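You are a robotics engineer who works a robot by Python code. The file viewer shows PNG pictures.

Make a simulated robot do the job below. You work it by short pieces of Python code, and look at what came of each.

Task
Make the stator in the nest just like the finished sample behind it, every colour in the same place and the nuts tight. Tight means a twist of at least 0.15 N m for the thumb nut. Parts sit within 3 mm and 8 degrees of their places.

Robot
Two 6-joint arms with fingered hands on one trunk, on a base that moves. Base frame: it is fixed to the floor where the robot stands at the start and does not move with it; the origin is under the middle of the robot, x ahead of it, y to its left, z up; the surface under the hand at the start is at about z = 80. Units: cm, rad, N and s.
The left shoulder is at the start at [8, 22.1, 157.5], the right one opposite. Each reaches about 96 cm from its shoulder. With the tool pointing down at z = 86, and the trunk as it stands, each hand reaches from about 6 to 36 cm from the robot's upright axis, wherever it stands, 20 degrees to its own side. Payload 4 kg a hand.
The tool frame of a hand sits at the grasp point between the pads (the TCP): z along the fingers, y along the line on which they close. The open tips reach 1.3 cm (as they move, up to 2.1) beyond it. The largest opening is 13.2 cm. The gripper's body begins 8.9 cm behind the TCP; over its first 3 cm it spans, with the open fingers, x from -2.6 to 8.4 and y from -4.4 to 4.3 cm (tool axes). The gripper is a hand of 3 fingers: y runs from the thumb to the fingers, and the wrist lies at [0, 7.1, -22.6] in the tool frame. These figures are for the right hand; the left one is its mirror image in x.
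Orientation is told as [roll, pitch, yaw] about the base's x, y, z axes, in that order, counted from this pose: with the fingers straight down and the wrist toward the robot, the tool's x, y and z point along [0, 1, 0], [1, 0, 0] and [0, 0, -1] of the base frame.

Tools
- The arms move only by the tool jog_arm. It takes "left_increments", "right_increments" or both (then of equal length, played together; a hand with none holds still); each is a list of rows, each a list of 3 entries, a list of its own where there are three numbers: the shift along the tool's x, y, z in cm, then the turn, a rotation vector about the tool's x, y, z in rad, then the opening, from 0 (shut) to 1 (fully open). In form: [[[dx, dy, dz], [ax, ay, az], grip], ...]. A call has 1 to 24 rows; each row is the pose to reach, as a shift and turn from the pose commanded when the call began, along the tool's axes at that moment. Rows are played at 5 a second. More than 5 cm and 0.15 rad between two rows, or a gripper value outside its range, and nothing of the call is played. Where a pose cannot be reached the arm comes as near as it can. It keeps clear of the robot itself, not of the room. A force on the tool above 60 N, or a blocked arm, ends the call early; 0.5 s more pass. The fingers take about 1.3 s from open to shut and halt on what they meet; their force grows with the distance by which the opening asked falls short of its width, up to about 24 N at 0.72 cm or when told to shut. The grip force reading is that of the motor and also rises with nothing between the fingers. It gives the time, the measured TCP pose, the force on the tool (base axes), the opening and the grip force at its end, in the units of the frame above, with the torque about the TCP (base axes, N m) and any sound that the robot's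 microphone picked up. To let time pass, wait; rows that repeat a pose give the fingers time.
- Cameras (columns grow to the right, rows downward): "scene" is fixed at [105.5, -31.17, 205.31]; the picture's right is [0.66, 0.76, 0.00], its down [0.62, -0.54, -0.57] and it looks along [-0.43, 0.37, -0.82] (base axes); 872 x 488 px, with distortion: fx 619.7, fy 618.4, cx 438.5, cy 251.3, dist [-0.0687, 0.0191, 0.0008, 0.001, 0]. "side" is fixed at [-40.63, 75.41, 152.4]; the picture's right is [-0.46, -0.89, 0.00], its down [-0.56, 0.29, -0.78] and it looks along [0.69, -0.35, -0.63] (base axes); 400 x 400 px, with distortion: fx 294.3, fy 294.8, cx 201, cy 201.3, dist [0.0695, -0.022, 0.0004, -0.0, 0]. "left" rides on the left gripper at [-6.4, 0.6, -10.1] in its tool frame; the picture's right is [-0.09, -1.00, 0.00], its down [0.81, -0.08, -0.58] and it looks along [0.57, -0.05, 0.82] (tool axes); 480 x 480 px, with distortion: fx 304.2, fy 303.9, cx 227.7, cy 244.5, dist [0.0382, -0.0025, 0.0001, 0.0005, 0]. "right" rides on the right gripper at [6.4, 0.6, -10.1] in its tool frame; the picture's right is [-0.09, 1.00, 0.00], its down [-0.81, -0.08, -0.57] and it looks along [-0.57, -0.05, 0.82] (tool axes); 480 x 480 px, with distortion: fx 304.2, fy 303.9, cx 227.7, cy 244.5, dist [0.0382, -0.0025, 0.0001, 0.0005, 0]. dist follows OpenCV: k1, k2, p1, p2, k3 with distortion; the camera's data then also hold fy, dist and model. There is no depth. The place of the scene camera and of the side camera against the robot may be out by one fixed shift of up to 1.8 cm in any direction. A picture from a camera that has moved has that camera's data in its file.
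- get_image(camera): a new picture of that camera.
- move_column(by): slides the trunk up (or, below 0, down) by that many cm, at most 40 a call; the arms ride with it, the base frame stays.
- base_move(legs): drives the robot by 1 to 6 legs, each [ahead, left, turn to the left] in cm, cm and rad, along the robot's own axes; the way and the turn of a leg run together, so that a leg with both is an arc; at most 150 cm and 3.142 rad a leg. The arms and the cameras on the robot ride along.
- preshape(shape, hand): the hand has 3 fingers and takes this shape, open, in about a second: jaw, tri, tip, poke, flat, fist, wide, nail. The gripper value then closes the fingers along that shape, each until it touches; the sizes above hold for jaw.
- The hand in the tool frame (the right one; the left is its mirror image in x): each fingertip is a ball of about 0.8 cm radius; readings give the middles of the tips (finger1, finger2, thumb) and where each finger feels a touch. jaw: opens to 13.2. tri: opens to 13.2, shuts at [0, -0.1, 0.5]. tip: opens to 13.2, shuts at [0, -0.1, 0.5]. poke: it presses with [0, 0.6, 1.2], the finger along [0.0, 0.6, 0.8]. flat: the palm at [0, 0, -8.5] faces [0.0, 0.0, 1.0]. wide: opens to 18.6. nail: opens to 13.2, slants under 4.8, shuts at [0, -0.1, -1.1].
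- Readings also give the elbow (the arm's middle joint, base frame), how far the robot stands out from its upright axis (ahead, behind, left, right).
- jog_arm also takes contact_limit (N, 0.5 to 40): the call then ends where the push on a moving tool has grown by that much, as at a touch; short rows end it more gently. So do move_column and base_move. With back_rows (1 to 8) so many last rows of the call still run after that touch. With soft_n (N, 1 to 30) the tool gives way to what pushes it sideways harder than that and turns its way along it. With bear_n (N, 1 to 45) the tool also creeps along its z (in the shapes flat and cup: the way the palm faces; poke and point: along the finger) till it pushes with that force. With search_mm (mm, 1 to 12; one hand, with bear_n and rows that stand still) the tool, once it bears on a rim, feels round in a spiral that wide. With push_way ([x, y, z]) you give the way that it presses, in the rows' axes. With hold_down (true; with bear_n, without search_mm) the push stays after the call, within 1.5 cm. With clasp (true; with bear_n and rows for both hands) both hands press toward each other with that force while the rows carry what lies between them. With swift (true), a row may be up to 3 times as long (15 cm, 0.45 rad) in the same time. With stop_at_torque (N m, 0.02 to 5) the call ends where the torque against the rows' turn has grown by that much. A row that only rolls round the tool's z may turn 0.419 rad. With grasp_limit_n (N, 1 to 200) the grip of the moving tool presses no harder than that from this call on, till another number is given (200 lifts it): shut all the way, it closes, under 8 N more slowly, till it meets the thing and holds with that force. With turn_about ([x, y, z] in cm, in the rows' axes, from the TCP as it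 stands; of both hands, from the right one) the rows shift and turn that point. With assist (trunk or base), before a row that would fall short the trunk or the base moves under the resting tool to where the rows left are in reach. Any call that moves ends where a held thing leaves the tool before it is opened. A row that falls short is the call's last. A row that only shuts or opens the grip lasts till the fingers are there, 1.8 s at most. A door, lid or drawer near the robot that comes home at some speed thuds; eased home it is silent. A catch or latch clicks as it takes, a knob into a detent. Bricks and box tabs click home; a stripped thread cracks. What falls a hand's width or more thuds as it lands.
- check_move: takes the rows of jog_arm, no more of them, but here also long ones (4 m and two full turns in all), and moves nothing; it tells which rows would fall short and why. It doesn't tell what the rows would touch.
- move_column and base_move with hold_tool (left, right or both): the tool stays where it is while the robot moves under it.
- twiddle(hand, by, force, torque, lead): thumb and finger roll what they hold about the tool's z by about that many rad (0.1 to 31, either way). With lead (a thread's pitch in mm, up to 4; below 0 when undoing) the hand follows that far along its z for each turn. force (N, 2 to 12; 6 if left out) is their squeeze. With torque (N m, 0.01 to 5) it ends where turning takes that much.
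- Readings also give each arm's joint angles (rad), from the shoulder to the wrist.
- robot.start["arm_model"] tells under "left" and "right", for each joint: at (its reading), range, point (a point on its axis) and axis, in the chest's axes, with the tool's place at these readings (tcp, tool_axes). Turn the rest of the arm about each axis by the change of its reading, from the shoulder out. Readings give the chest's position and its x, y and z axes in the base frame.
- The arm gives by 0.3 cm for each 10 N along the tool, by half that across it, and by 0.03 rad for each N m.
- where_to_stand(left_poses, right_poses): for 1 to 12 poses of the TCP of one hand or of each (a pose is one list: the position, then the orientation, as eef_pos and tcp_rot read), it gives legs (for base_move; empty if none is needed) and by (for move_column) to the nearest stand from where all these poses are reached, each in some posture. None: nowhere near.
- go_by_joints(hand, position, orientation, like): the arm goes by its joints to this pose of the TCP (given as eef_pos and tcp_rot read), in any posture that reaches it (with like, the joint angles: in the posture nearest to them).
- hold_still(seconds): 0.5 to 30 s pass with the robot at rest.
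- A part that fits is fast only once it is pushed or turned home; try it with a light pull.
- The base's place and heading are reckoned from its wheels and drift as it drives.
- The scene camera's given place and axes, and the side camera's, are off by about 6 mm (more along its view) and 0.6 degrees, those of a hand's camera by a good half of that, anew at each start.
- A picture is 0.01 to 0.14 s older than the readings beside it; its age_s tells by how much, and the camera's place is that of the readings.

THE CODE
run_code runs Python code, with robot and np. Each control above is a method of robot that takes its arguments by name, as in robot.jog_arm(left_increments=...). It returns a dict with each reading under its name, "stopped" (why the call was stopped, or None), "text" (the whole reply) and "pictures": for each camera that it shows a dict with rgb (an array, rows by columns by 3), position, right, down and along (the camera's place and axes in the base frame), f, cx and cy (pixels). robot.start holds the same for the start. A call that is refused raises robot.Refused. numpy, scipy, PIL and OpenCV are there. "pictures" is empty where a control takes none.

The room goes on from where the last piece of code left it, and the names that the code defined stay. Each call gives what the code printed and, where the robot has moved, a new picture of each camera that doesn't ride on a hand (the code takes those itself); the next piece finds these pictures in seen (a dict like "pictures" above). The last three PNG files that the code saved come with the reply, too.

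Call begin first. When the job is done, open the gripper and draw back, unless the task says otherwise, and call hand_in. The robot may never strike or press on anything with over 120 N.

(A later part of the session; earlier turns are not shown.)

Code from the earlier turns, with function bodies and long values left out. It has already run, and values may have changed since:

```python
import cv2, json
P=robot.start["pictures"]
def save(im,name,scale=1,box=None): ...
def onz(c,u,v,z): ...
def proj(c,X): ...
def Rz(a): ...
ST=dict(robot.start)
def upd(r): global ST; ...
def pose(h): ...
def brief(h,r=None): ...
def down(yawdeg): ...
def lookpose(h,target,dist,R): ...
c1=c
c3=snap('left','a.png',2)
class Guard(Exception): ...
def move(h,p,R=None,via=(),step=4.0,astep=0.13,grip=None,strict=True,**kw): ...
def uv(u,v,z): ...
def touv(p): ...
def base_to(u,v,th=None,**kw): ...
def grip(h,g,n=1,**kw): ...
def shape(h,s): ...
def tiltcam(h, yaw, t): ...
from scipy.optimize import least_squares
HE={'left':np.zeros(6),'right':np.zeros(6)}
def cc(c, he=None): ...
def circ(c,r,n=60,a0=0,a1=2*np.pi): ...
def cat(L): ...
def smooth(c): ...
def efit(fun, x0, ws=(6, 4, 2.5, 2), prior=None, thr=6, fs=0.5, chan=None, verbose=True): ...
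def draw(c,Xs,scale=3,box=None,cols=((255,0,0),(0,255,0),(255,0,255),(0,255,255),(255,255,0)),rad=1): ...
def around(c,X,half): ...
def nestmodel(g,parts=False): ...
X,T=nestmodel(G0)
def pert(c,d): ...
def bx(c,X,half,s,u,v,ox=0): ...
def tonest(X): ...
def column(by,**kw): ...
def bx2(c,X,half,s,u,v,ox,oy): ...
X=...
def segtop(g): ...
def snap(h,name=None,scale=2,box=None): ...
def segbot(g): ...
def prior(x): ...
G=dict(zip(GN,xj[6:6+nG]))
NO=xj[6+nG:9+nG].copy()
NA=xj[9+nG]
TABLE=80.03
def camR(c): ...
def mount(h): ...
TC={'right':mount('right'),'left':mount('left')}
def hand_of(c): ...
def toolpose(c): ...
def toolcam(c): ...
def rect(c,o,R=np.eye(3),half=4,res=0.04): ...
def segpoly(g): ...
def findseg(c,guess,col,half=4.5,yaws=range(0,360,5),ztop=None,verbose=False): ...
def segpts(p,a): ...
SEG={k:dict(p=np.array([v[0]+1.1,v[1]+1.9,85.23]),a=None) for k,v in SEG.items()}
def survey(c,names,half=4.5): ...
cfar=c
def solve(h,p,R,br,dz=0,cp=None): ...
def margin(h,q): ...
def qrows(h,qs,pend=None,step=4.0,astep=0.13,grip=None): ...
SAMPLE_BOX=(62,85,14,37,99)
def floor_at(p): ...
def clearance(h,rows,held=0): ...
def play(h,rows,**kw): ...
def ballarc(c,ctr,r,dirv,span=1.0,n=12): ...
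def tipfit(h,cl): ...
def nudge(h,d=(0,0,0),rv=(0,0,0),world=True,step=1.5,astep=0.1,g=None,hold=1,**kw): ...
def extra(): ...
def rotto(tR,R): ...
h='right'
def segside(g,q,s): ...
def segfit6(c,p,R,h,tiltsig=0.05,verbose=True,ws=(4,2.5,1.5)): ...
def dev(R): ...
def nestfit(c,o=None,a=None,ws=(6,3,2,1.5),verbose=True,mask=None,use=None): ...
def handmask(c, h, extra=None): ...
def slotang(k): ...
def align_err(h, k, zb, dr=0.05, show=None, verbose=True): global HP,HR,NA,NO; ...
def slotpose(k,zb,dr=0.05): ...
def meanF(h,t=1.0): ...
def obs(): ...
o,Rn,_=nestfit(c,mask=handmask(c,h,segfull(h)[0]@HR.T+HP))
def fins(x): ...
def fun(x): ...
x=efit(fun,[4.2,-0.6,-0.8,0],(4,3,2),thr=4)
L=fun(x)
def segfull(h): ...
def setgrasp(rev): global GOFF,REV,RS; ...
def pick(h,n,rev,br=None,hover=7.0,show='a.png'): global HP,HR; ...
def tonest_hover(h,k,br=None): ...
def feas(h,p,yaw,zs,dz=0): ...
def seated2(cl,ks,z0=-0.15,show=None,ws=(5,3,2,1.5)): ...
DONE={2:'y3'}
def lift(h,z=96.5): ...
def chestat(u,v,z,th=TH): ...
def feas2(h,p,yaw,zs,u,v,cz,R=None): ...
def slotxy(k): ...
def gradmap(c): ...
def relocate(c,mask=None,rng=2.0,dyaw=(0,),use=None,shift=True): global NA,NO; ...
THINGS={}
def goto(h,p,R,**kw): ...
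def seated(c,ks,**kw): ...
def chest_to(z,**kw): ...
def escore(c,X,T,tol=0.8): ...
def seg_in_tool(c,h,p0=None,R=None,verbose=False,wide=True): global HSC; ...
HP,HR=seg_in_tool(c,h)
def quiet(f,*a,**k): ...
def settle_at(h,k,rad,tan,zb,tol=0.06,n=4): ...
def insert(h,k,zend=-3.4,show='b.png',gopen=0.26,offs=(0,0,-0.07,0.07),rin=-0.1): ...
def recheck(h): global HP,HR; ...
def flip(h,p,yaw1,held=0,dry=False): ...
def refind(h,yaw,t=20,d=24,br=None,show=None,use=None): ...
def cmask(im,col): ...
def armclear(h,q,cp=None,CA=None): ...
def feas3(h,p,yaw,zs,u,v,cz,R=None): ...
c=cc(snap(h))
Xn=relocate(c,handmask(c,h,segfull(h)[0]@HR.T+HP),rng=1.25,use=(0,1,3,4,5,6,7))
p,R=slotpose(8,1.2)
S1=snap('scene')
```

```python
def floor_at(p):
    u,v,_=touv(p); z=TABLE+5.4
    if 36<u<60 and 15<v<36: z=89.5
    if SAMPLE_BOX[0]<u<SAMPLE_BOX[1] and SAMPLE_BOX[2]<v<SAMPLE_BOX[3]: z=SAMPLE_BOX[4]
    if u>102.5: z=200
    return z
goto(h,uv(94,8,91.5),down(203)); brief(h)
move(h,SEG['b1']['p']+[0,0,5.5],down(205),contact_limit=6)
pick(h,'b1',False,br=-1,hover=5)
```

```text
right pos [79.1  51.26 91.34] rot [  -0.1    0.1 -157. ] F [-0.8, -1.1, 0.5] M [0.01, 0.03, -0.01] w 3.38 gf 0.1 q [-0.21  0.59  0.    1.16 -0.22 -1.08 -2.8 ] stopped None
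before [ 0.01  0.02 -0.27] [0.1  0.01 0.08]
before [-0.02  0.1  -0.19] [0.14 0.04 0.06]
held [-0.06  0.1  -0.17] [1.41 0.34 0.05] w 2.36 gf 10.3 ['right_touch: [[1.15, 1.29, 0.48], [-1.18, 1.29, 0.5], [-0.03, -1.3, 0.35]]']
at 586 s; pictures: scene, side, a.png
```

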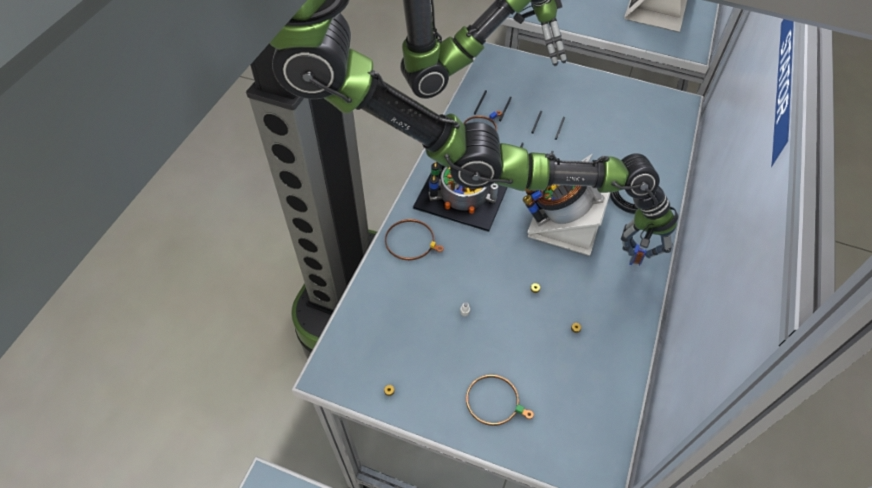

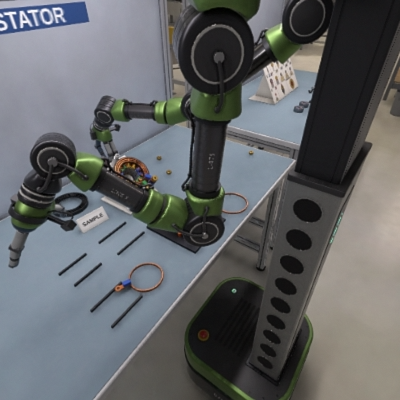

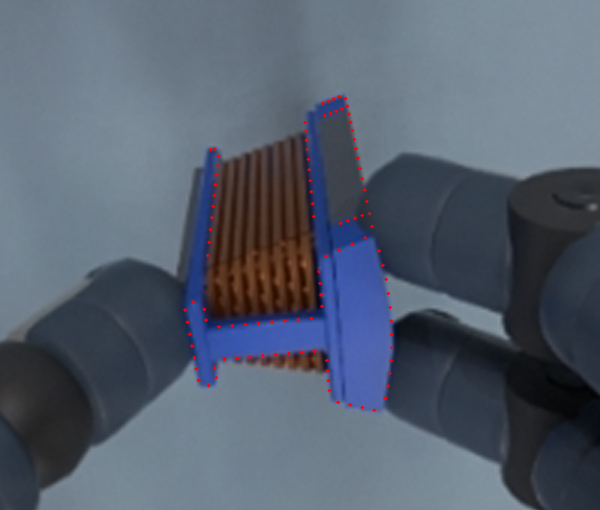

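```python
chest_to(158.3); move(h,uv(88,0,104),down(195)); move(h,uv(66,-4,96),down(180)); base_to(8,20)
move(h,uv(52,-2,93),down(170))
flip(h,uv(52,-2,93),-85,held=5); recheck(h)
goto(h,uv(48,8,97),down(-90),held=5)
p,R=slotpose(10,4.6); goto(h,p,R,br=1,held=5,minclear=0.8)
c=cc(snap(h)); Xn=relocate(c,handmask(c,h,segfull(h)[0]@HR.T+HP),rng=1.25,use=(0,1,3,4,5,6,7))
save(draw(c,[Xn],1.6,(0,0,480,400),rad=0.8),'a.png')
p,R=slotpose(10,1.2); move(h,p,R); insert(h,10,rin=-0.05); DONE[10]='b1'
```

```text
chest z 158.38 None
base uv [ 8.   19.72] hd 28.3 None
flip rows 44 tilt 22 err 0.00 clear 2.5 q1 min -0.18
held [-0.06  0.11 -0.11] [ 1.22 -0.71  0.25] 0.76 2.32
fit n=195 inl=0.84 med=0.22
nest moved [-0.17  0.33 -0.14] yaw 0.37
try 0 hover [-0.06 -0.06  0.25] dip [-0.05 -0.13 -0.28] -> [ 0.02  0.08 -0.84] F [-0.34 -0.8  -0.38] held [-0.03  0.07 -0.15] [ 0.92 -1.6   0.18] 0.73
down [-0.12 -0.35 -3.57] F [ 0.71 -1.31 -0.69]
[]
slot 10 rad,z [ 0.05 -0.03]
at 621 s; pictures: scene, side, a.png, b.png
```

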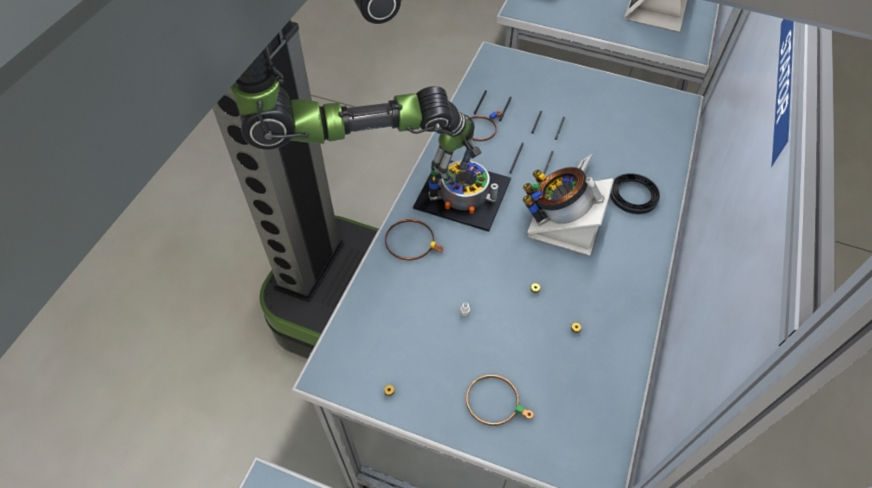

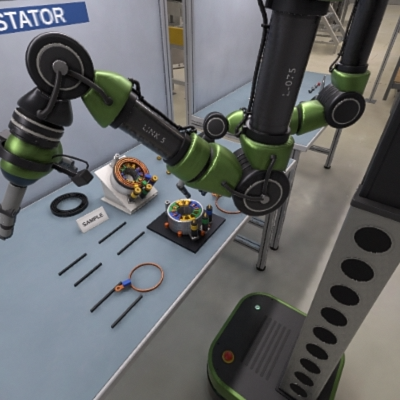

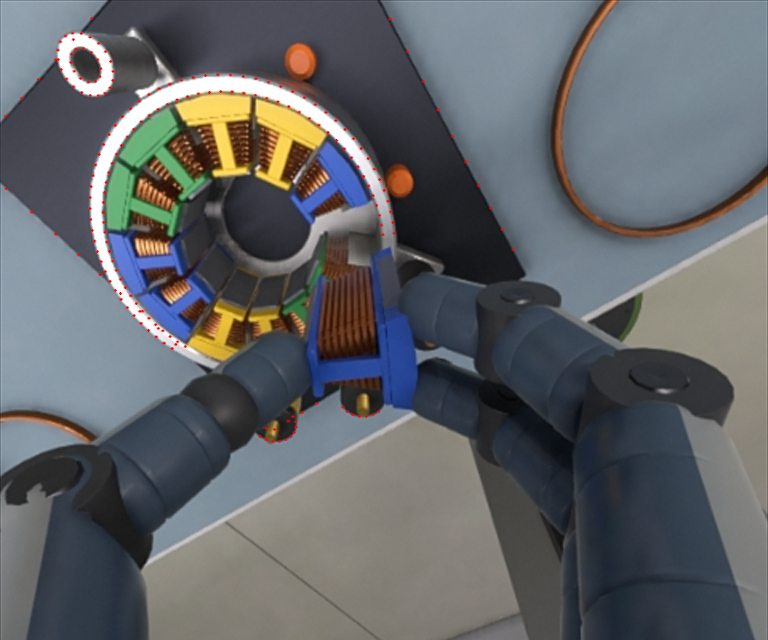

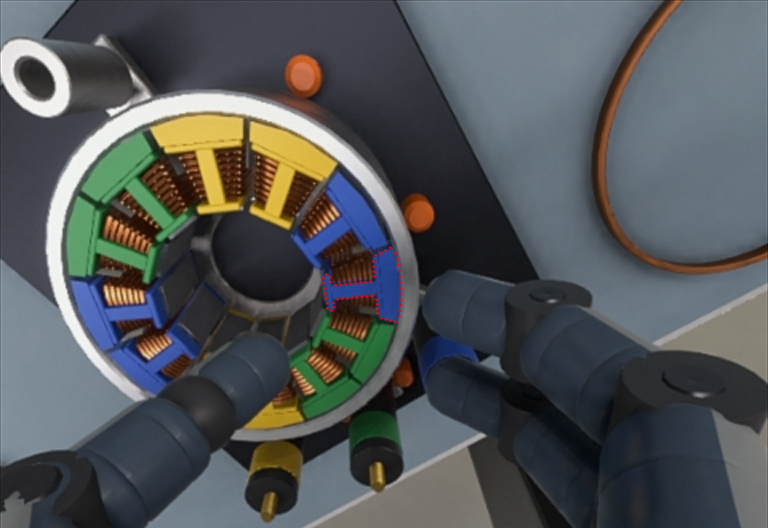

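```python
lift(h,97); grip(h,1.0)
cl=[]
for yaw,t,d in [(-61,35,21),(-85,-5,24),(-25,8,23)]:
    R=tiltcam(h,yaw,t); goto(h,lookpose(h,NO,d,R),R); cl.append(cc(snap(h)))
relocate(cl[0],handmask(cl[0],h),rng=0.25)
out,res=seated2(cl,range(12),ws=(3,2,1.5))
save(draw(cl[0],[],3,(90,80,370,380)),'a.png'); cnest=cl
THINGS['ringY']=dict(p=uv(40.9,6.7,80.3)); rl=[]
for yaw,t,d in [(-60,35,19),(-40,0,19),(-100,-10,21)]:
    R=tiltcam(h,yaw,t); p=lookpose(h,THINGS['ringY']['p']+[1.5,1.5,0],d,R); p[2]=max(p[2],88.5); goto(h,p,R,minclear=0.5); rl.append(cc(snap(h))); print(p)
save(np.hstack([draw(c_,[],2,(70,70,390,390)) for c_ in rl]),'b.png')
```

```text
fit n=362 inl=0.96 med=0.19
nest moved [-0.13  0.03 -0.14] yaw 0.05
slot 0 rad,tan,z [-0.04  0.01 -0.05] yaw -0.9
slot 1 rad,tan,z [-0.01 -0.02 -0.04] yaw 1.1
slot 2 rad,tan,z [ 0.04  0.01 -0.04] yaw 0.1
slot 3 rad,tan,z [-0.1   0.02 -0.04] yaw 0.3
slot 4 rad,tan,z [ 0.07  0.02 -0.01] yaw -0.3
slot 5 rad,tan,z [ 0.08  0.02 -0.03] yaw 1.2
slot 6 rad,tan,z [ 0.08  0.03 -0.02] yaw -0.2
slot 7 rad,tan,z [ 0.09 -0.03 -0.03] yaw 0.1
slot 8 rad,tan,z [ 0.07 -0.03 -0.05] yaw 0.1
slot 9 rad,tan,z [-0.1   0.01 -0.05] yaw 0.4
slot 10 rad,tan,z [ 0.06 -0.01 -0.07] yaw -0.7
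slot 11 rad,tan,z [-0.07  0.01 -0.01] yaw -0.3
Traceback (most recent call last):
  File "code74", line 11, in <module>
    R=tiltcam(h,yaw,t); p=lookpose(h,THINGS['ringY']['p']+[1.5,1.5,0],d,R); p[2]=max(p[2],88.5); goto(h,p,R,minclear=0.5); rl.append(cc(snap(h))); print(p)
                                                                                                 ~~~~^^^^^^^^^^^^^^^^^^^^
  File "code51", line 5, in goto
    try: return _goto(h,p,R,**kw)
                ~~~~~^^^^^^^^^^^^
  File "code30", line 60, in goto
    if cl<minclear: raise Guard('clearance %.1f'%cl)
                    ^^^^^^^^^^^^^^^^^^^^^^^^^^^^^^^^
Guard: clearance -2.1
at 629 s; pictures: scene, side, a.png
```

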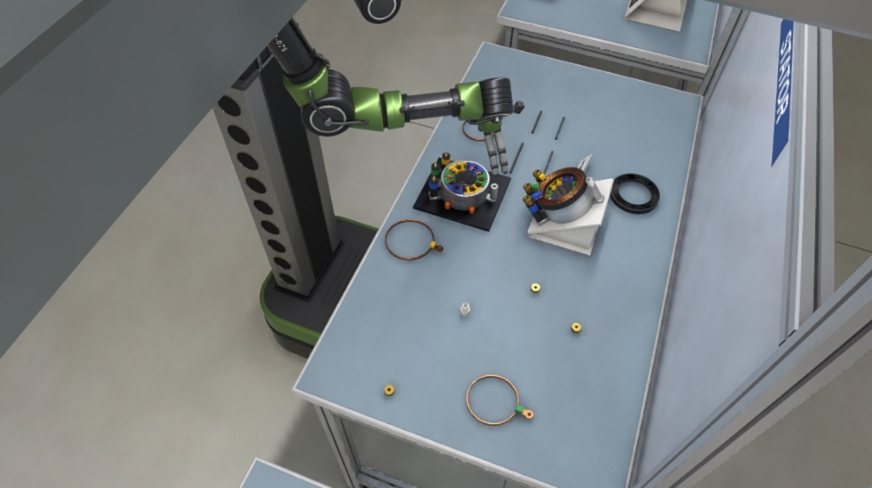

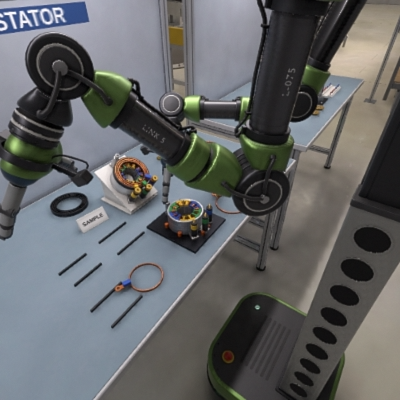

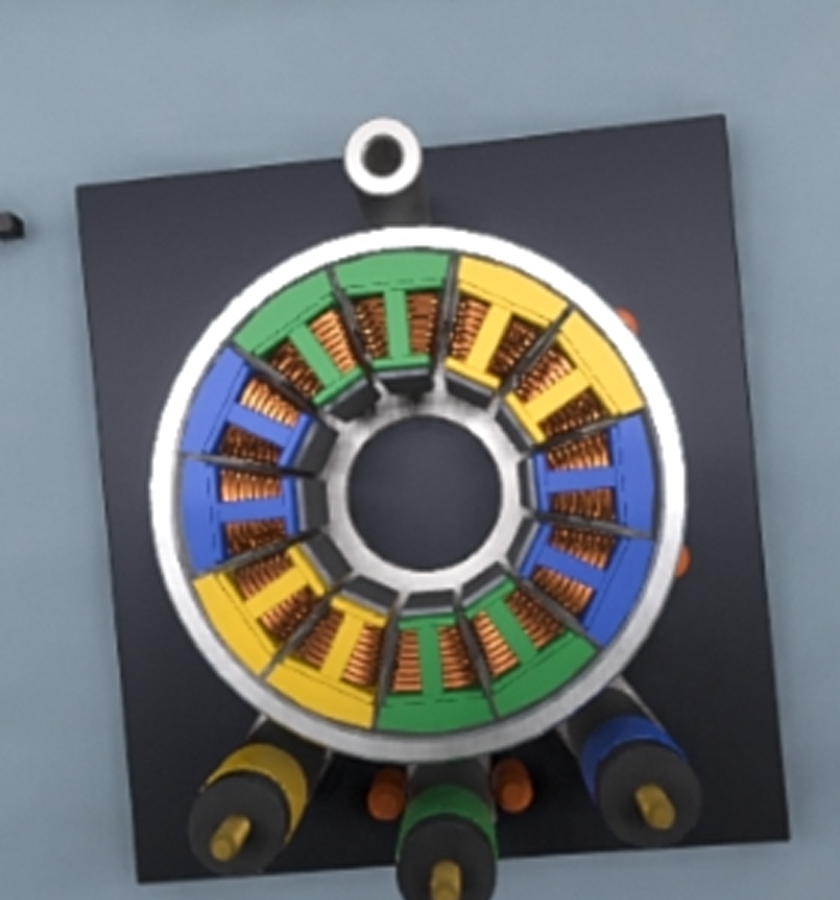

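```python
goto(h,uv(46,-14,101),down(-90))
h='left'; shape(h,'tip'); lc=[]
goto(h,uv(44,40,104),down(-100),br=-1)
for yaw,t,d in [(-70,35,22),(-75,5,25),(-115,10,24),(-155,0,24),(-150,30,22)]:
    R=tiltcam(h,yaw,t); goto(h,lookpose(h,NO,d,R),R,br=-1); upd(robot.hold_still(seconds=0.5)); lc.append(snap(h))
L_=nestmodel(G,True); X,T=cat([L_[i] for i in range(12) if i!=2]); Rn=Rz(NA)
def fun(x): return [(pert(cc(c,x[:6]),x[9+6*i:15+6*i]),X@Rn.T+NO+x[6:9],T@Rn.T) for i,c in enumerate(lc)]
def prior(x):
    d=x[9:].reshape(-1,6); return np.r_[(d[:,:3]/0.07).ravel(),(d[:,3:]/0.002).ravel(),x[:3]/0.3,x[3:6]/0.006,x[6:9]/0.15]*0.3
x=efit(fun,np.zeros(9+6*len(lc)),(8,5,3,2,1.5),prior); print(x[:3],np.degrees(x[3:6]),x[6:9]); print(x[9:].reshape(-1,6)[:,:3])
L=fun(x); save(np.hstack([draw(l[0],l[1],1.6,(60,60,400,400),rad=.8) for l in (L[0],L[3])]),'a.png')
```

```text
Traceback (most recent call last):
  File "code75", line 6, in <module>
    R=tiltcam(h,yaw,t); goto(h,lookpose(h,NO,d,R),R,br=-1); upd(robot.hold_still(seconds=0.5)); lc.append(snap(h))
                        ~~~~^^^^^^^^^^^^^^^^^^^^^^^^^^^^^^
  File "code51", line 5, in goto
    try: return _goto(h,p,R,**kw)
                ~~~~~^^^^^^^^^^^^
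  File "code30", line 47, in goto
    if qt is None: raise Guard('no ik')
                   ^^^^^^^^^^^^^^^^^^^^
Guard: no ik
at 636 s; pictures: scene, side
```

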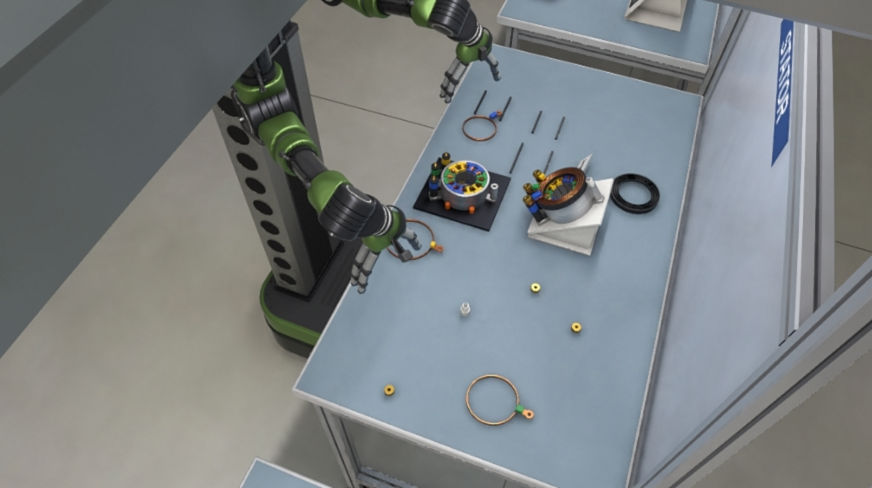

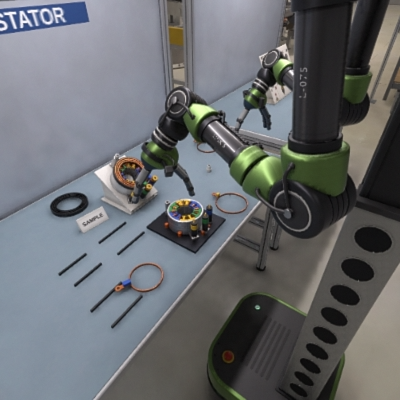

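```python
def okview(h,tgt,yaw,t,d,br):
    R=tiltcam(h,yaw,t); p=lookpose(h,tgt,d,R); q=solve(h,p,R,br)
    return (p,R) if q is not None and np.sign(q[6])==br and margin(h,q)>0.08 else None
lc=[]
for yaw,t,d in [(-85,0,24),(-105,15,23),(-130,0,24),(-155,-5,24),(-150,33,21),(-120,25,22)]:
    v_=okview(h,NO,yaw,t,d,-1); print(yaw,t,v_ is not None)
    if v_ is None: continue
    goto(h,*v_,br=-1); upd(robot.hold_still(seconds=0.5)); lc.append(snap(h))
L_=nestmodel(G,True); X,T=cat([L_[i] for i in range(12) if i!=2]); Rn=Rz(NA)
def fun(x): return [(pert(cc(c,x[:6]),x[9+6*i:15+6*i]),X@Rn.T+NO+x[6:9],T@Rn.T) for i,c in enumerate(lc)]
def prior(x):
    d=x[9:].reshape(-1,6); return np.r_[(d[:,:3]/0.07).ravel(),(d[:,3:]/0.002).ravel(),x[:3]/0.3,x[3:6]/0.006,x[6:9]/0.15]*0.3
x=efit(fun,np.zeros(9+6*len(lc)),(8,5,3,2,1.5),prior); print(x[:3],np.degrees(x[3:6]),x[6:9]); print(x[9:].reshape(-1,6)[:,:3])
L=fun(x); save(np.hstack([draw(l[0],l[1],1.6,(60,60,400,400),rad=.8) for l in (L[0],L[-1])]),'a.png')
```

```text
-85 0 True
-105 15 True
-130 0 True
-155 -5 False
-150 33 True
-120 25 True
fit n=1633 inl=0.88 med=0.22
[-0.04  0.22  0.32] [-0.2  -0.02  0.08] [-0.   -0.06  0.02]
[[ 0.01  0.05 -0.05]
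 [-0.01 -0.06  0.01]
 [-0.05 -0.05  0.07]
 [-0.    0.02  0.03]
 [ 0.06  0.04 -0.18]]
at 647 s; pictures: scene, side, a.png
```

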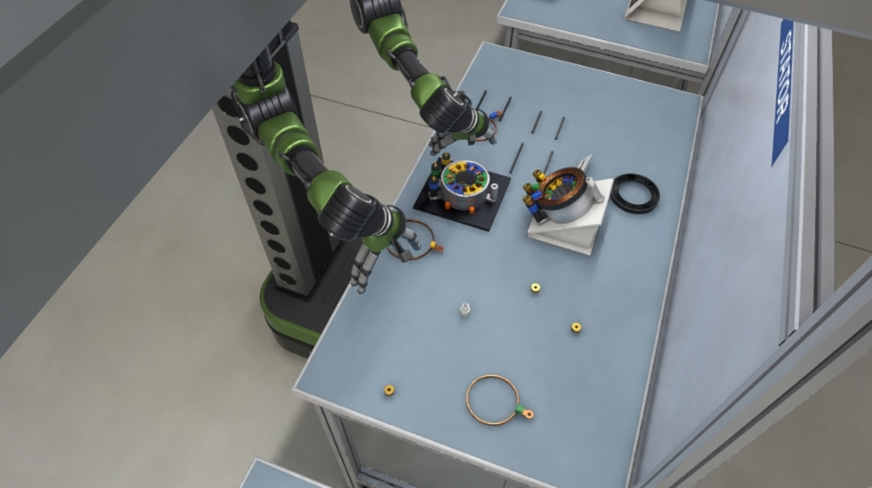

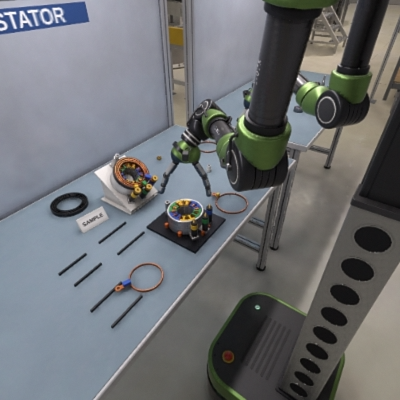

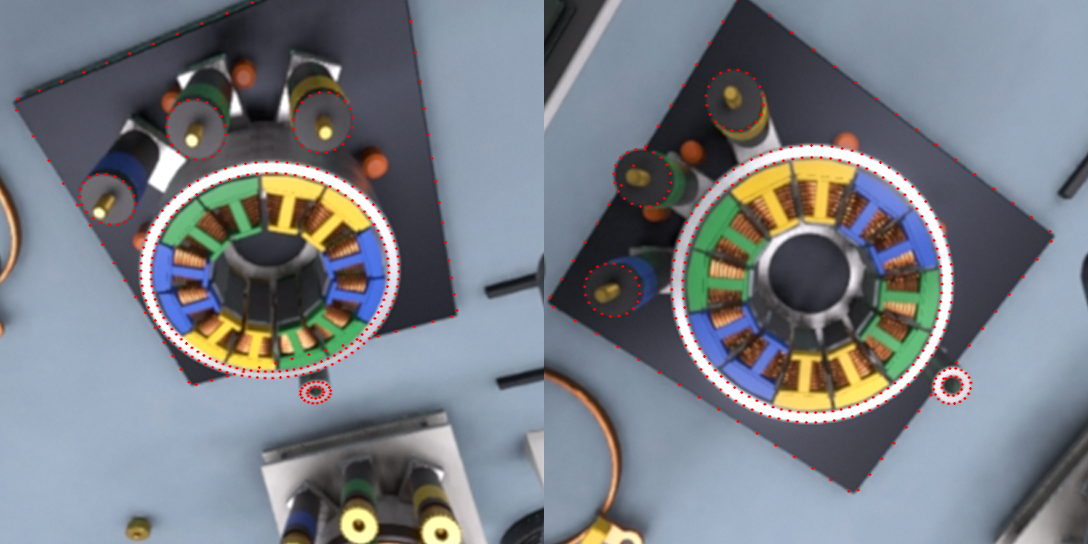

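```python
HE['left']=x[:6].copy(); TC['left']=mount('left'); print(TC['left'][0])
goto(h,uv(50,50,100),down(-110),br=-1)
tl=[]
for g in (0.36,0.27,0.33,0.25):
    grip(h,g,2); tl.append(cc(snap(h)))
x,L=tipfit('left',tl); a_=TC['left'][1][:,2]; dd=x[:3]-a_*(x[:3]@a_); print(dd); TC['left']=(TC['left'][0]+dd,TC['left'][1])
grip(h,1.0)
CAR=uv(91,40.8,81)
for st in [(20,22,145),(20,22,141),(22,22,143)]: print(st,{y:feas3(h,CAR,y,(81,88),*st) for y in (-160,-140,-120,-100,-80)})
```

```text
[-6.08  0.65 -9.96]
fit n=120 inl=0.61 med=0.53
[ 0.26 -0.11  0.25  0.86]
[ 0.05 -0.09 -0.04]
(20, 22, 145) {-160: {1: (0.0, 11.1)}, -140: {-1: (0.23, -2.4)}, -120: {-1: (0.26, -2.4)}, -100: {}, -80: {}}
(20, 22, 141) {-160: {}, -140: {-1: (0.2, -2.4)}, -120: {-1: (0.52, -2.4)}, -100: {-1: (0.36, -2.4)}, -80: {}}
(22, 22, 143) {-160: {}, -140: {-1: (0.2, -2.4)}, -120: {-1: (0.57, -2.4)}, -100: {-1: (0.42, -2.4)}, -80: {-1: (0.12, -1.0)}}
at 655 s; pictures: scene, side
```

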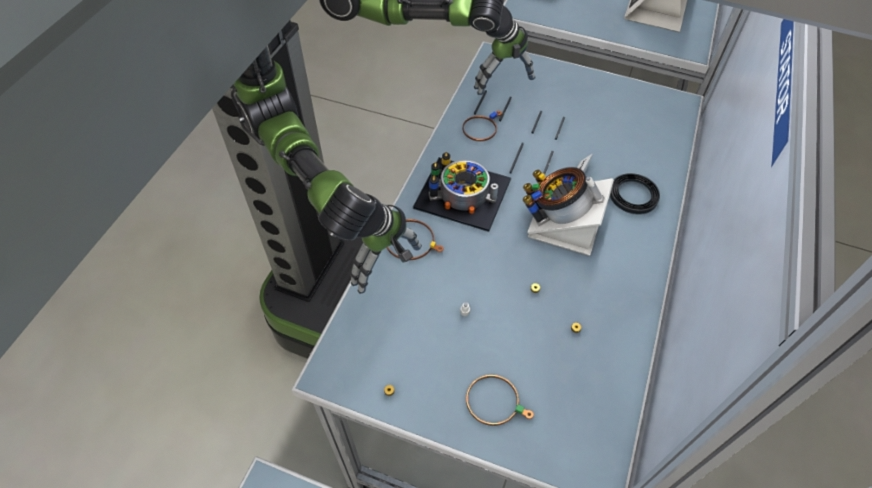

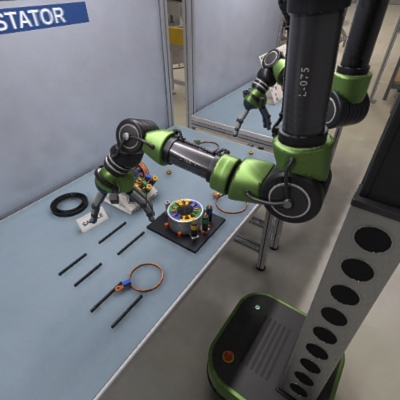

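```python
def park(h):
    br=np.sign(ST[h+'_joint angles'][6]); q=np.array([0.6,-0.05,0,2.35,0.3*br,-1.7,2.0*br])
    rows=qrows(h,[q]); cl=clearance(h,rows)
    if cl<1.5: raise Guard('park clearance')
    play(h,rows); print(h,'parked',touv(pose(h)[0]))
park('right'); goto(h,uv(52,48,112),down(-115)); base_to(21,26); chest_to(143); print(touv(pose(h)[0]))
kc=[]
for yaw,t,d in [(-110,10,25),(-125,33,20),(-145,0,21),(-85,5,22)]:
    v_=okview(h,CAR,yaw,t,d,-1); print(yaw,t,None if v_ is None else touv(v_[0]))
    if v_ is None: continue
    try: goto(h,*v_,br=-1); upd(robot.hold_still(seconds=0.5)); kc.append(cc(snap(h)))
    except Guard as e: print(e)
def bright(im,g=0.55): return (255*(im/255.)**g).astype(np.uint8)
if kc: save(bright(np.hstack([draw(c,[],2.5,around(c,CAR,115)) for c in kc[:3]])),'a.png')
```

```text
right parked [ 48.32 -26.53 119.28]
base uv [21.36 25.96] hd 28.5 None
chest z 143.31 None
[64.75 54.43 96.44]
-110 10 [86.56 44.78 92.61]
-125 33 None
-145 0 None
-85 5 [85.81 42.47 89.44]
clearance -11.0
at 666 s; pictures: scene, side, a.png
```

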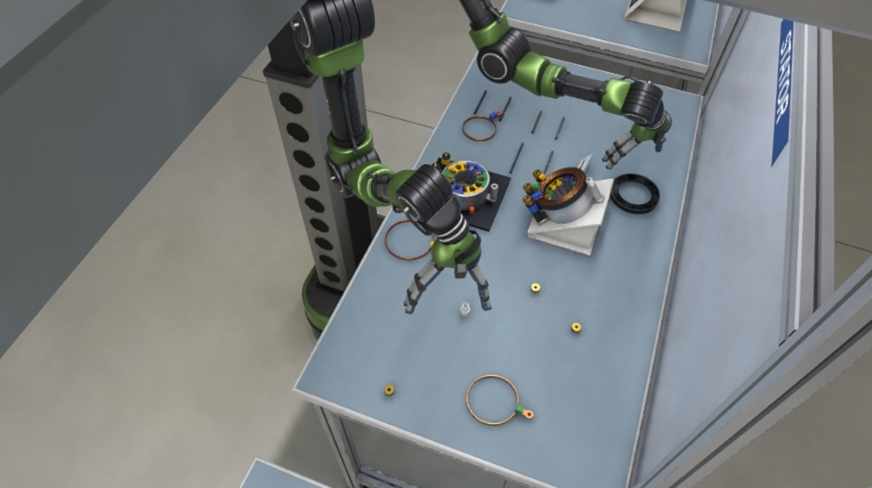

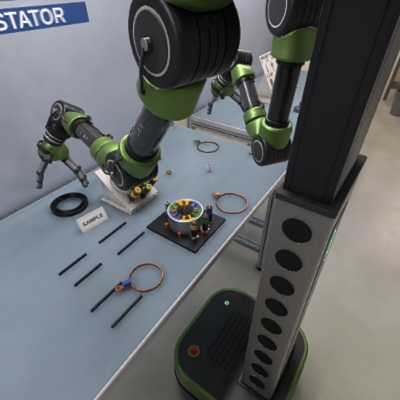

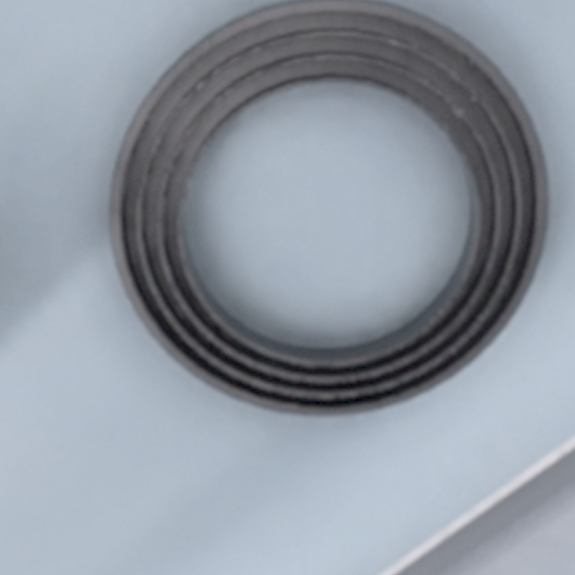

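```python
c=kc[0]; CAR=onz(c,*bx(c,uv(91,40.8,81),115,2.5,328,210),81.3); print(touv(CAR))
for yaw,t,d in [(-130,15,21),(-135,-12,24),(-100,25,20),(-115,0,20)]:
    v_=okview(h,CAR,yaw,t,d,-1); print(yaw,t,None if v_ is None else touv(v_[0]))
    if v_ is None: continue
    try: goto(h,*v_,br=-1,minclear=0.3); upd(robot.hold_still(seconds=0.5)); kc.append(cc(snap(h)))
    except Guard as e: print(e)
save(bright(np.hstack([draw(c,[],2.2,around(c,CAR,125)) for c in kc[-3:]]),0.6),'a.png')
save(bright(draw(cc(c3),[],5,(140,170,330,320)),0.6),'b.png')
```

```text
[89.77 43.59 81.3 ]
-130 15 [88.03 46.7  89.62]
-135 -12 [86.54 52.13 89.16]
-100 25 None
-115 0 [86.44 47.35 87.6 ]
at 672 s; pictures: scene, side, a.png, b.png
```

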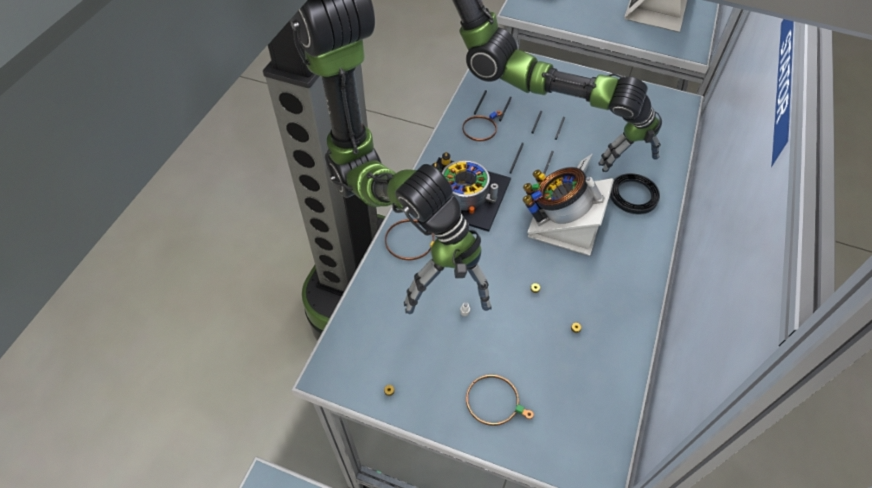

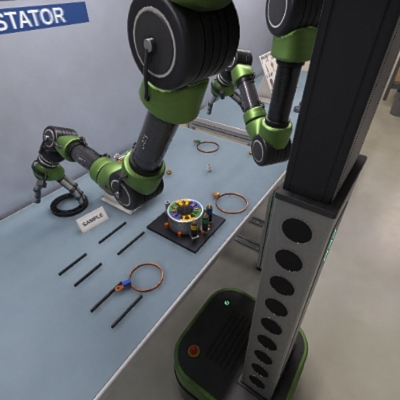

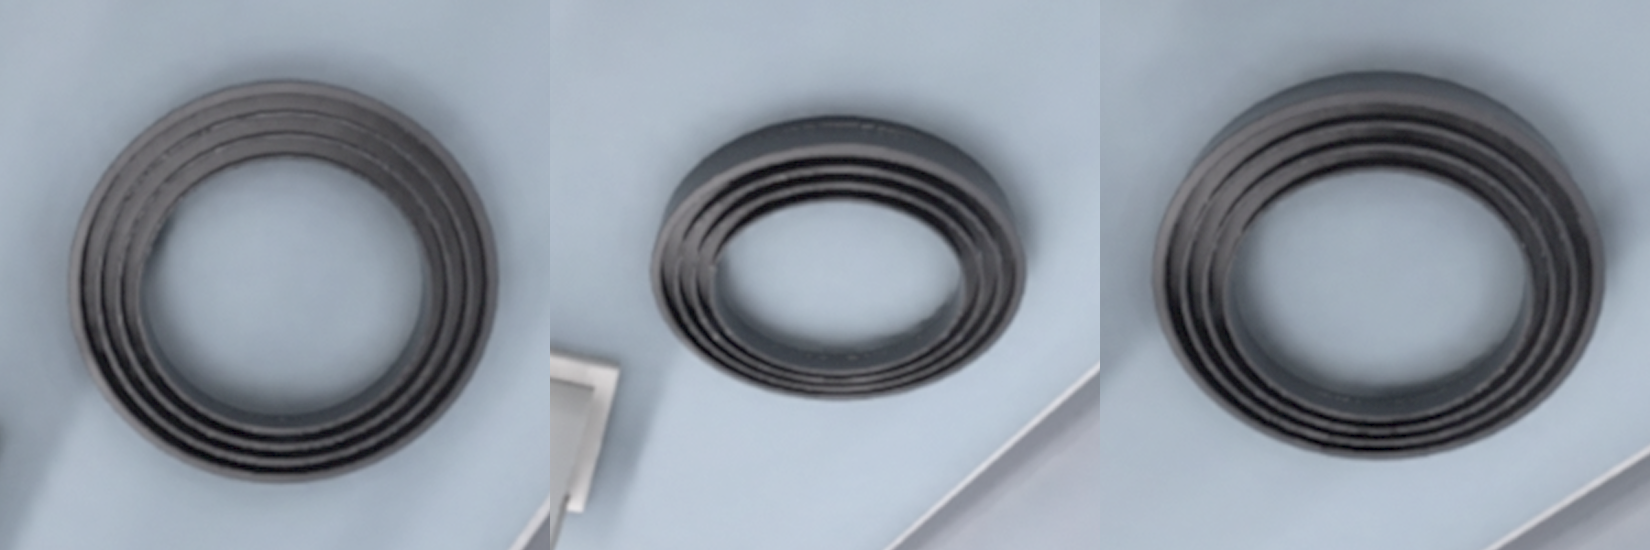

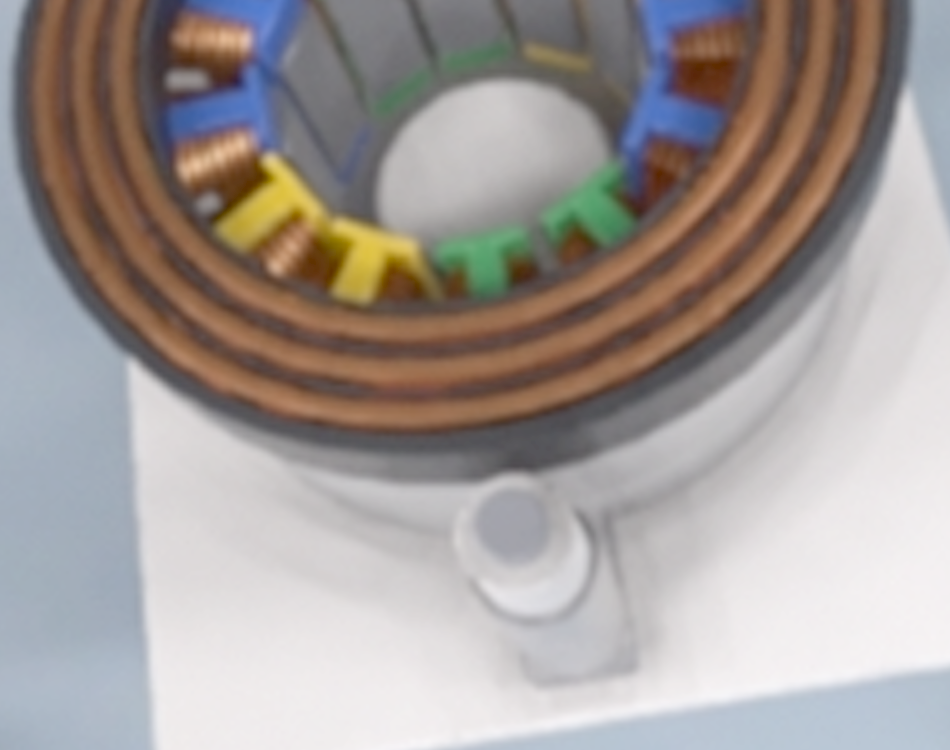

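```python
def vis_arc(c,o,r,z,near,n=40,span=1.1):
    d=np.array(c['position'])-o; a=np.arctan2(d[1],d[0])+(0 if near else np.pi)
    return circ([o[0],o[1],z],r,n,a-span,a+span)
def fun(x):
    o=np.array([x[0],x[1],0]); Ro,Ri,zt,zb,zi=x[2:7]; L=[]
    for i,c in enumerate(kc):
        c=pert(c,np.r_[x[7+3*i:10+3*i],0,0,0])
        parts=[vis_arc(c,o,Ro,zt,False,60,1.7),vis_arc(c,o,Ri,zt,True,30,1.2),vis_arc(c,o,Ri,zi,False,30,1.0)]
        if i>=2: parts+=[vis_arc(c,o,Ro,zb,True,30,0.9),vis_arc(c,o,Ro,zt,True,30,0.9)]
        L.append((c,*cat(parts)))
    return L
x=efit(fun,np.r_[CAR[:2],6.6,4.2,81.5,80.0,80.5,np.zeros(3*len(kc))],(8,5,3,2),prior=lambda x:x[7:]/0.07*0.3); print(x[:7],x[7:])
L=fun(x); save(bright(np.hstack([draw(l[0],l[1],2.2,around(l[0],CAR,125),rad=.8) for l in L[-3:]]),0.6),'a.png')
CAR=np.array([x[0],x[1],x[4]]); CG=dict(Ro=x[2],Ri=x[3],H=x[4]-x[5],zi=x[6]-x[5])
im=rect(L[1][0],CAR,half=7.5,res=0.02); save(bright(im[300:450],0.5),'b.png',2)
```

```text
fit n=449 inl=0.54 med=0.61
[59.13 80.78  6.75  4.29 81.12 81.07 80.46] [-0.08  0.06  0.23  0.46 -0.01 -0.04 -0.02 -0.01  0.05  0.27 -0.03 -0.18]
at 672 s; pictures: a.png, b.png
```

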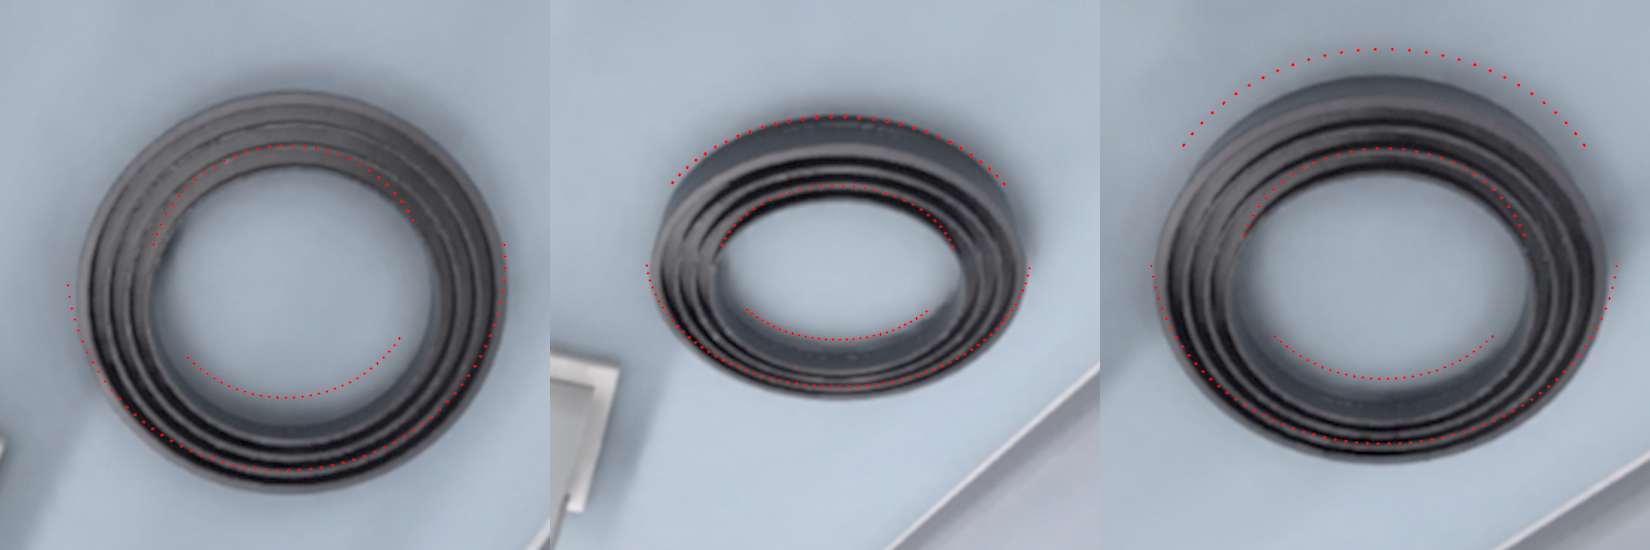

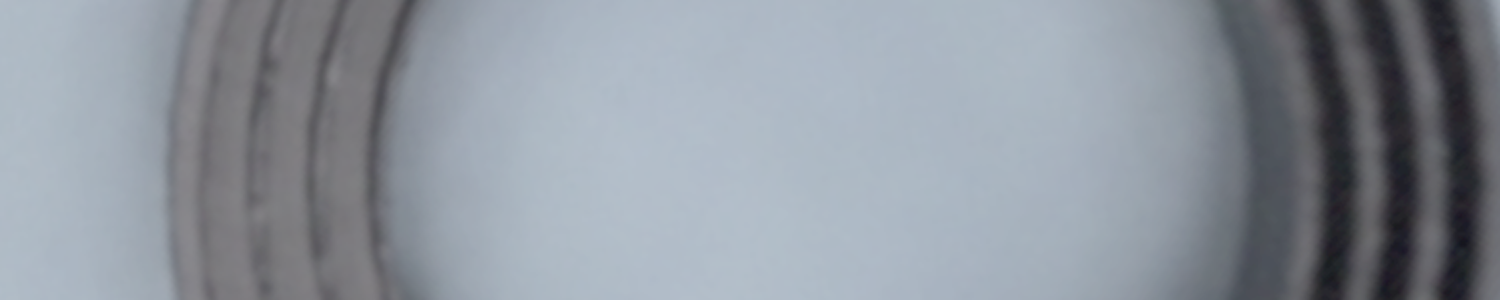

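```python
from skimage import measure
```

```text
Traceback (most recent call last):
  File "code81", line 2, in <module>
    from skimage import measure
ModuleNotFoundError: No module named 'skimage'
at 672 s; pictures: none, as the robot has not moved
```

```python
def rays(c,px):
    K=np.array([[c['f'],0,c['cx']],[0,c['fy'],c['cy']],[0,0,1]])
    p=cv2.undistortPoints(np.asarray(px,float).reshape(-1,1,2),K,np.array(c['dist'],float)).reshape(-1,2)
    return p[:,:1]*c['right']+p[:,1:]*c['down']+c['along']
def planepts(c,px,z,D=None):
    D=rays(c,px) if D is None else D; return c['position']+D*((z-c['position'][2])/D[:,2])[:,None]
def darkcont(c,ctr,thr=None):
    g=cv2.resize(c['rgb'][...,2],None,fx=4,fy=4,interpolation=cv2.INTER_CUBIC); p=proj(c,ctr)[0]
    bg=np.median(c['rgb'][int(p[1])-10:int(p[1])+10,int(p[0])-10:int(p[0])+10,2]); m=(g<(bg*0.58 if thr is None else thr)).astype(np.uint8)
    cs_,hi=cv2.findContours(m,cv2.RETR_CCOMP,cv2.CHAIN_APPROX_NONE); q=(float(p[0]*4),float(p[1]*4))
    i=[i for i,k in enumerate(cs_) if hi[0,i,3]>=0 and cv2.pointPolygonTest(k,q,False)>0][0]
    return [(cs_[j][::8,0]+.5)/4-.5 for j in (hi[0,i,3],i)]
CT=[darkcont(c,CAR) for c in kc]; DD=[[rays(c,p_) for p_ in ct] for c,ct in zip(kc,CT)]
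def res(x):
    Ro,Ri,zt,zb,zi=x[2:7]; r=[]
    for i,c in enumerate(kc):
        c=pert(c,np.r_[x[7+3*i:10+3*i],0,0,0]); rad=lambda D,z:np.linalg.norm(planepts(c,None,z,D)[:,:2]-x[:2],axis=1)
        r+=[np.minimum(rad(DD[i][0],zt),rad(DD[i][0],zb))-Ro,np.maximum(rad(DD[i][1],zt),rad(DD[i][1],zi))-Ri]
    return np.r_[np.concatenate(r)/0.05,x[7:]/0.07]
s_=least_squares(res,np.r_[CAR[:2],6.6,4.2,81.5,80.0,80.5,np.zeros(3*len(kc))],loss='soft_l1'); x=s_.x; print(x[:7],x[7:],np.median(np.abs(s_.fun))*0.05)
CAR=np.array([x[0],x[1],x[4]]); CG=dict(Ro=x[2],Ri=x[3],H=x[4]-x[5],zi=x[6]-x[5]); print(CG,touv(CAR))
c=pert(kc[1],np.r_[x[10:13],0,0,0])
im=rect(c,CAR,half=7.5,res=0.02); save(bright(im[335:415],0.5),'b.png',2)
```

```text
[50.44 84.14  0.43  0.27 98.33 98.23 98.23] [-1.34  3.05 -3.61 -2.73  0.19 -1.25  3.89 -7.06  1.72  1.28 -0.19  1.64] 0.004530334615550691
{'Ro': np.float64(0.43004509028613785), 'Ri': np.float64(0.27467254443886496), 'H': np.float64(0.10063200447278575), 'zi': np.float64(0.006168638831439921)} [84.12 50.47 98.33]
code27:20: RuntimeWarning: overflow encountered in cast
  p=proj(c,X).reshape(n,n,2).astype(np.float32)
at 672 s; pictures: b.png
```

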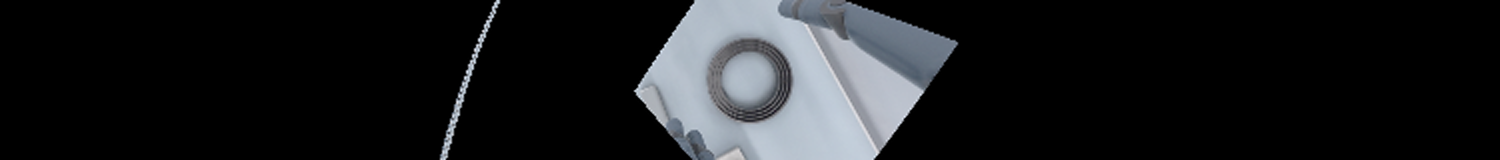

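```python
CAR=uv(89.8,43.6,81.5)
def res(x):
    Ro,Ri,zt,zb,zi=x[2:7]; r=[]
    for i,c in enumerate(kc):
        c=pert(c,np.r_[x[7+3*i:10+3*i],0,0,0]); rad=lambda D,z:np.linalg.norm(planepts(c,None,z,D)[:,:2]-x[:2],axis=1)
        r+=[np.minimum(rad(DD[i][0],zt),rad(DD[i][0],zb))-Ro,np.maximum(rad(DD[i][1],zt),rad(DD[i][1],zi))-Ri]
    r=np.concatenate(r)/0.05; r=np.sign(r)*np.sqrt(2*(np.sqrt(1+r*r)-1))*0.3
    return np.r_[r,x[7:]/0.07,(zb-TABLE)/0.05]
s_=least_squares(res,np.r_[CAR[:2],6.6,4.2,81.5,80.0,80.5,np.zeros(3*len(kc))]); x=s_.x; print(x[:7],x[7:],np.median(np.abs(s_.fun))*0.05/0.3)
CAR=np.array([x[0],x[1],x[4]]); CG=dict(Ro=x[2],Ri=x[3],H=x[4]-x[5],zi=x[6]-x[5]); print(CG,touv(CAR))
c=pert(kc[1],np.r_[x[10:13],0,0,0])
im=rect(c,CAR,Rz(np.radians(-130)),half=7.5,res=0.02); save(bright(im[335:415],0.5),'b.png',2)
prof=im[365:385].mean((0,2)); xs=(np.arange(750)-374.5)*0.02
print([(round(a,2),int(b)) for a,b in zip(xs[570:720:3],prof[570:720:3])])
```

```text
[59.33 80.64  6.57  4.26 81.73 80.03 80.23] [ 0.1   0.03  0.07 -0.08  0.09  0.05  0.04 -0.17 -0.02 -0.06  0.05 -0.09] 0.042808300310846974
{'Ro': np.float64(6.566248377916199), 'Ri': np.float64(4.260027905357658), 'H': np.float64(1.7031153176337597), 'zi': np.float64(0.20527007350187887)} [90.32 43.19 81.73]
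[(np.float64(3.91), 69), (np.float64(3.97), 64), (np.float64(4.03), 60), (np.float64(4.09), 57), (np.float64(4.15), 55), (np.float64(4.21), 52), (np.float64(4.27), 49), (np.float64(4.33), 44), (np.float64(4.39), 41), (np.float64(4.45), 42), (np.float64(4.51), 48), (np.float64(4.57), 55), (np.float64(4.63), 47), (np.float64(4.69), 43), (np.float64(4.75), 44), (np.float64(4.81), 42), (np.float64(4.87), 35), (np.float64(4.93), 22), (np.float64(4.99), 12), (np.float64(5.05), 23), (np.float64(5.11), 46), (np.float64(5.17), 54), (np.float64(5.23), 46), (np.float64(5.29), 42), (np.float64(5.35), 42), (np.float64(5.41), 41), (np.float64(5.47), 35), (np.float64(5.53), 22), (np.float64(5.59), 10), (np.float64(5.65), 23), (np.float64(5.71), 49), (np.float64(5.77), 57), (np.float64(5.83), 48), (np.float64(5.89), 41), (np.float64(5.95), 41), (np.float64(6.01), 40), (np.float64(6.07), 33), (np.float64(6.13), 21), (np.float64(6.19), 10), (np.float64(6.25), 23), (np.float64(6.31), 51), (np.float64(6.37), 75), (np.float64(6.43), 86), (np.float64(6.49), 86), (np.float64(6.55), 80), (np.float64(6.61), 80), (np.float64(6.67), 90), (np.float64(6.73), 98), (np.float64(6.79), 99), (np.float64(6.85), 99)]
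at 672 s; pictures: b.png
```

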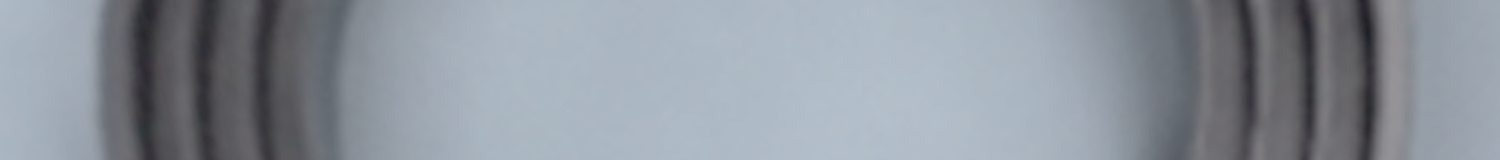

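```python
move(h,uv(87,46,91),down(-135)); shape(h,'wide')
for g in (1.0,0.85,0.78,0.7):
    grip(h,g,2); print(g,ST['left_grip_width'],ST['left_fingertips'])
grip(h,0.8,2)
print(feas(h,CAR,-135,(81,88)))
```

```text
1.0 18.43 [[-1.2, 10.19, -1.17], [1.17, 10.15, -1.28], [-0.03, -10.09, -1.3]]
0.85 15.96 [[-1.18, 8.71, -0.34], [1.13, 8.7, -0.3], [0.04, -8.83, -0.41]]
0.78 14.2 [[-1.18, 7.94, 0.17], [1.17, 7.99, 0.2], [-0.01, -8.13, 0.03]]
0.7 13.16 [[-1.19, 7.33, 0.65], [1.22, 7.33, 0.61], [-0.1, -7.39, 0.46]]
[-1.    0.36]
at 679 s; pictures: scene, side
```

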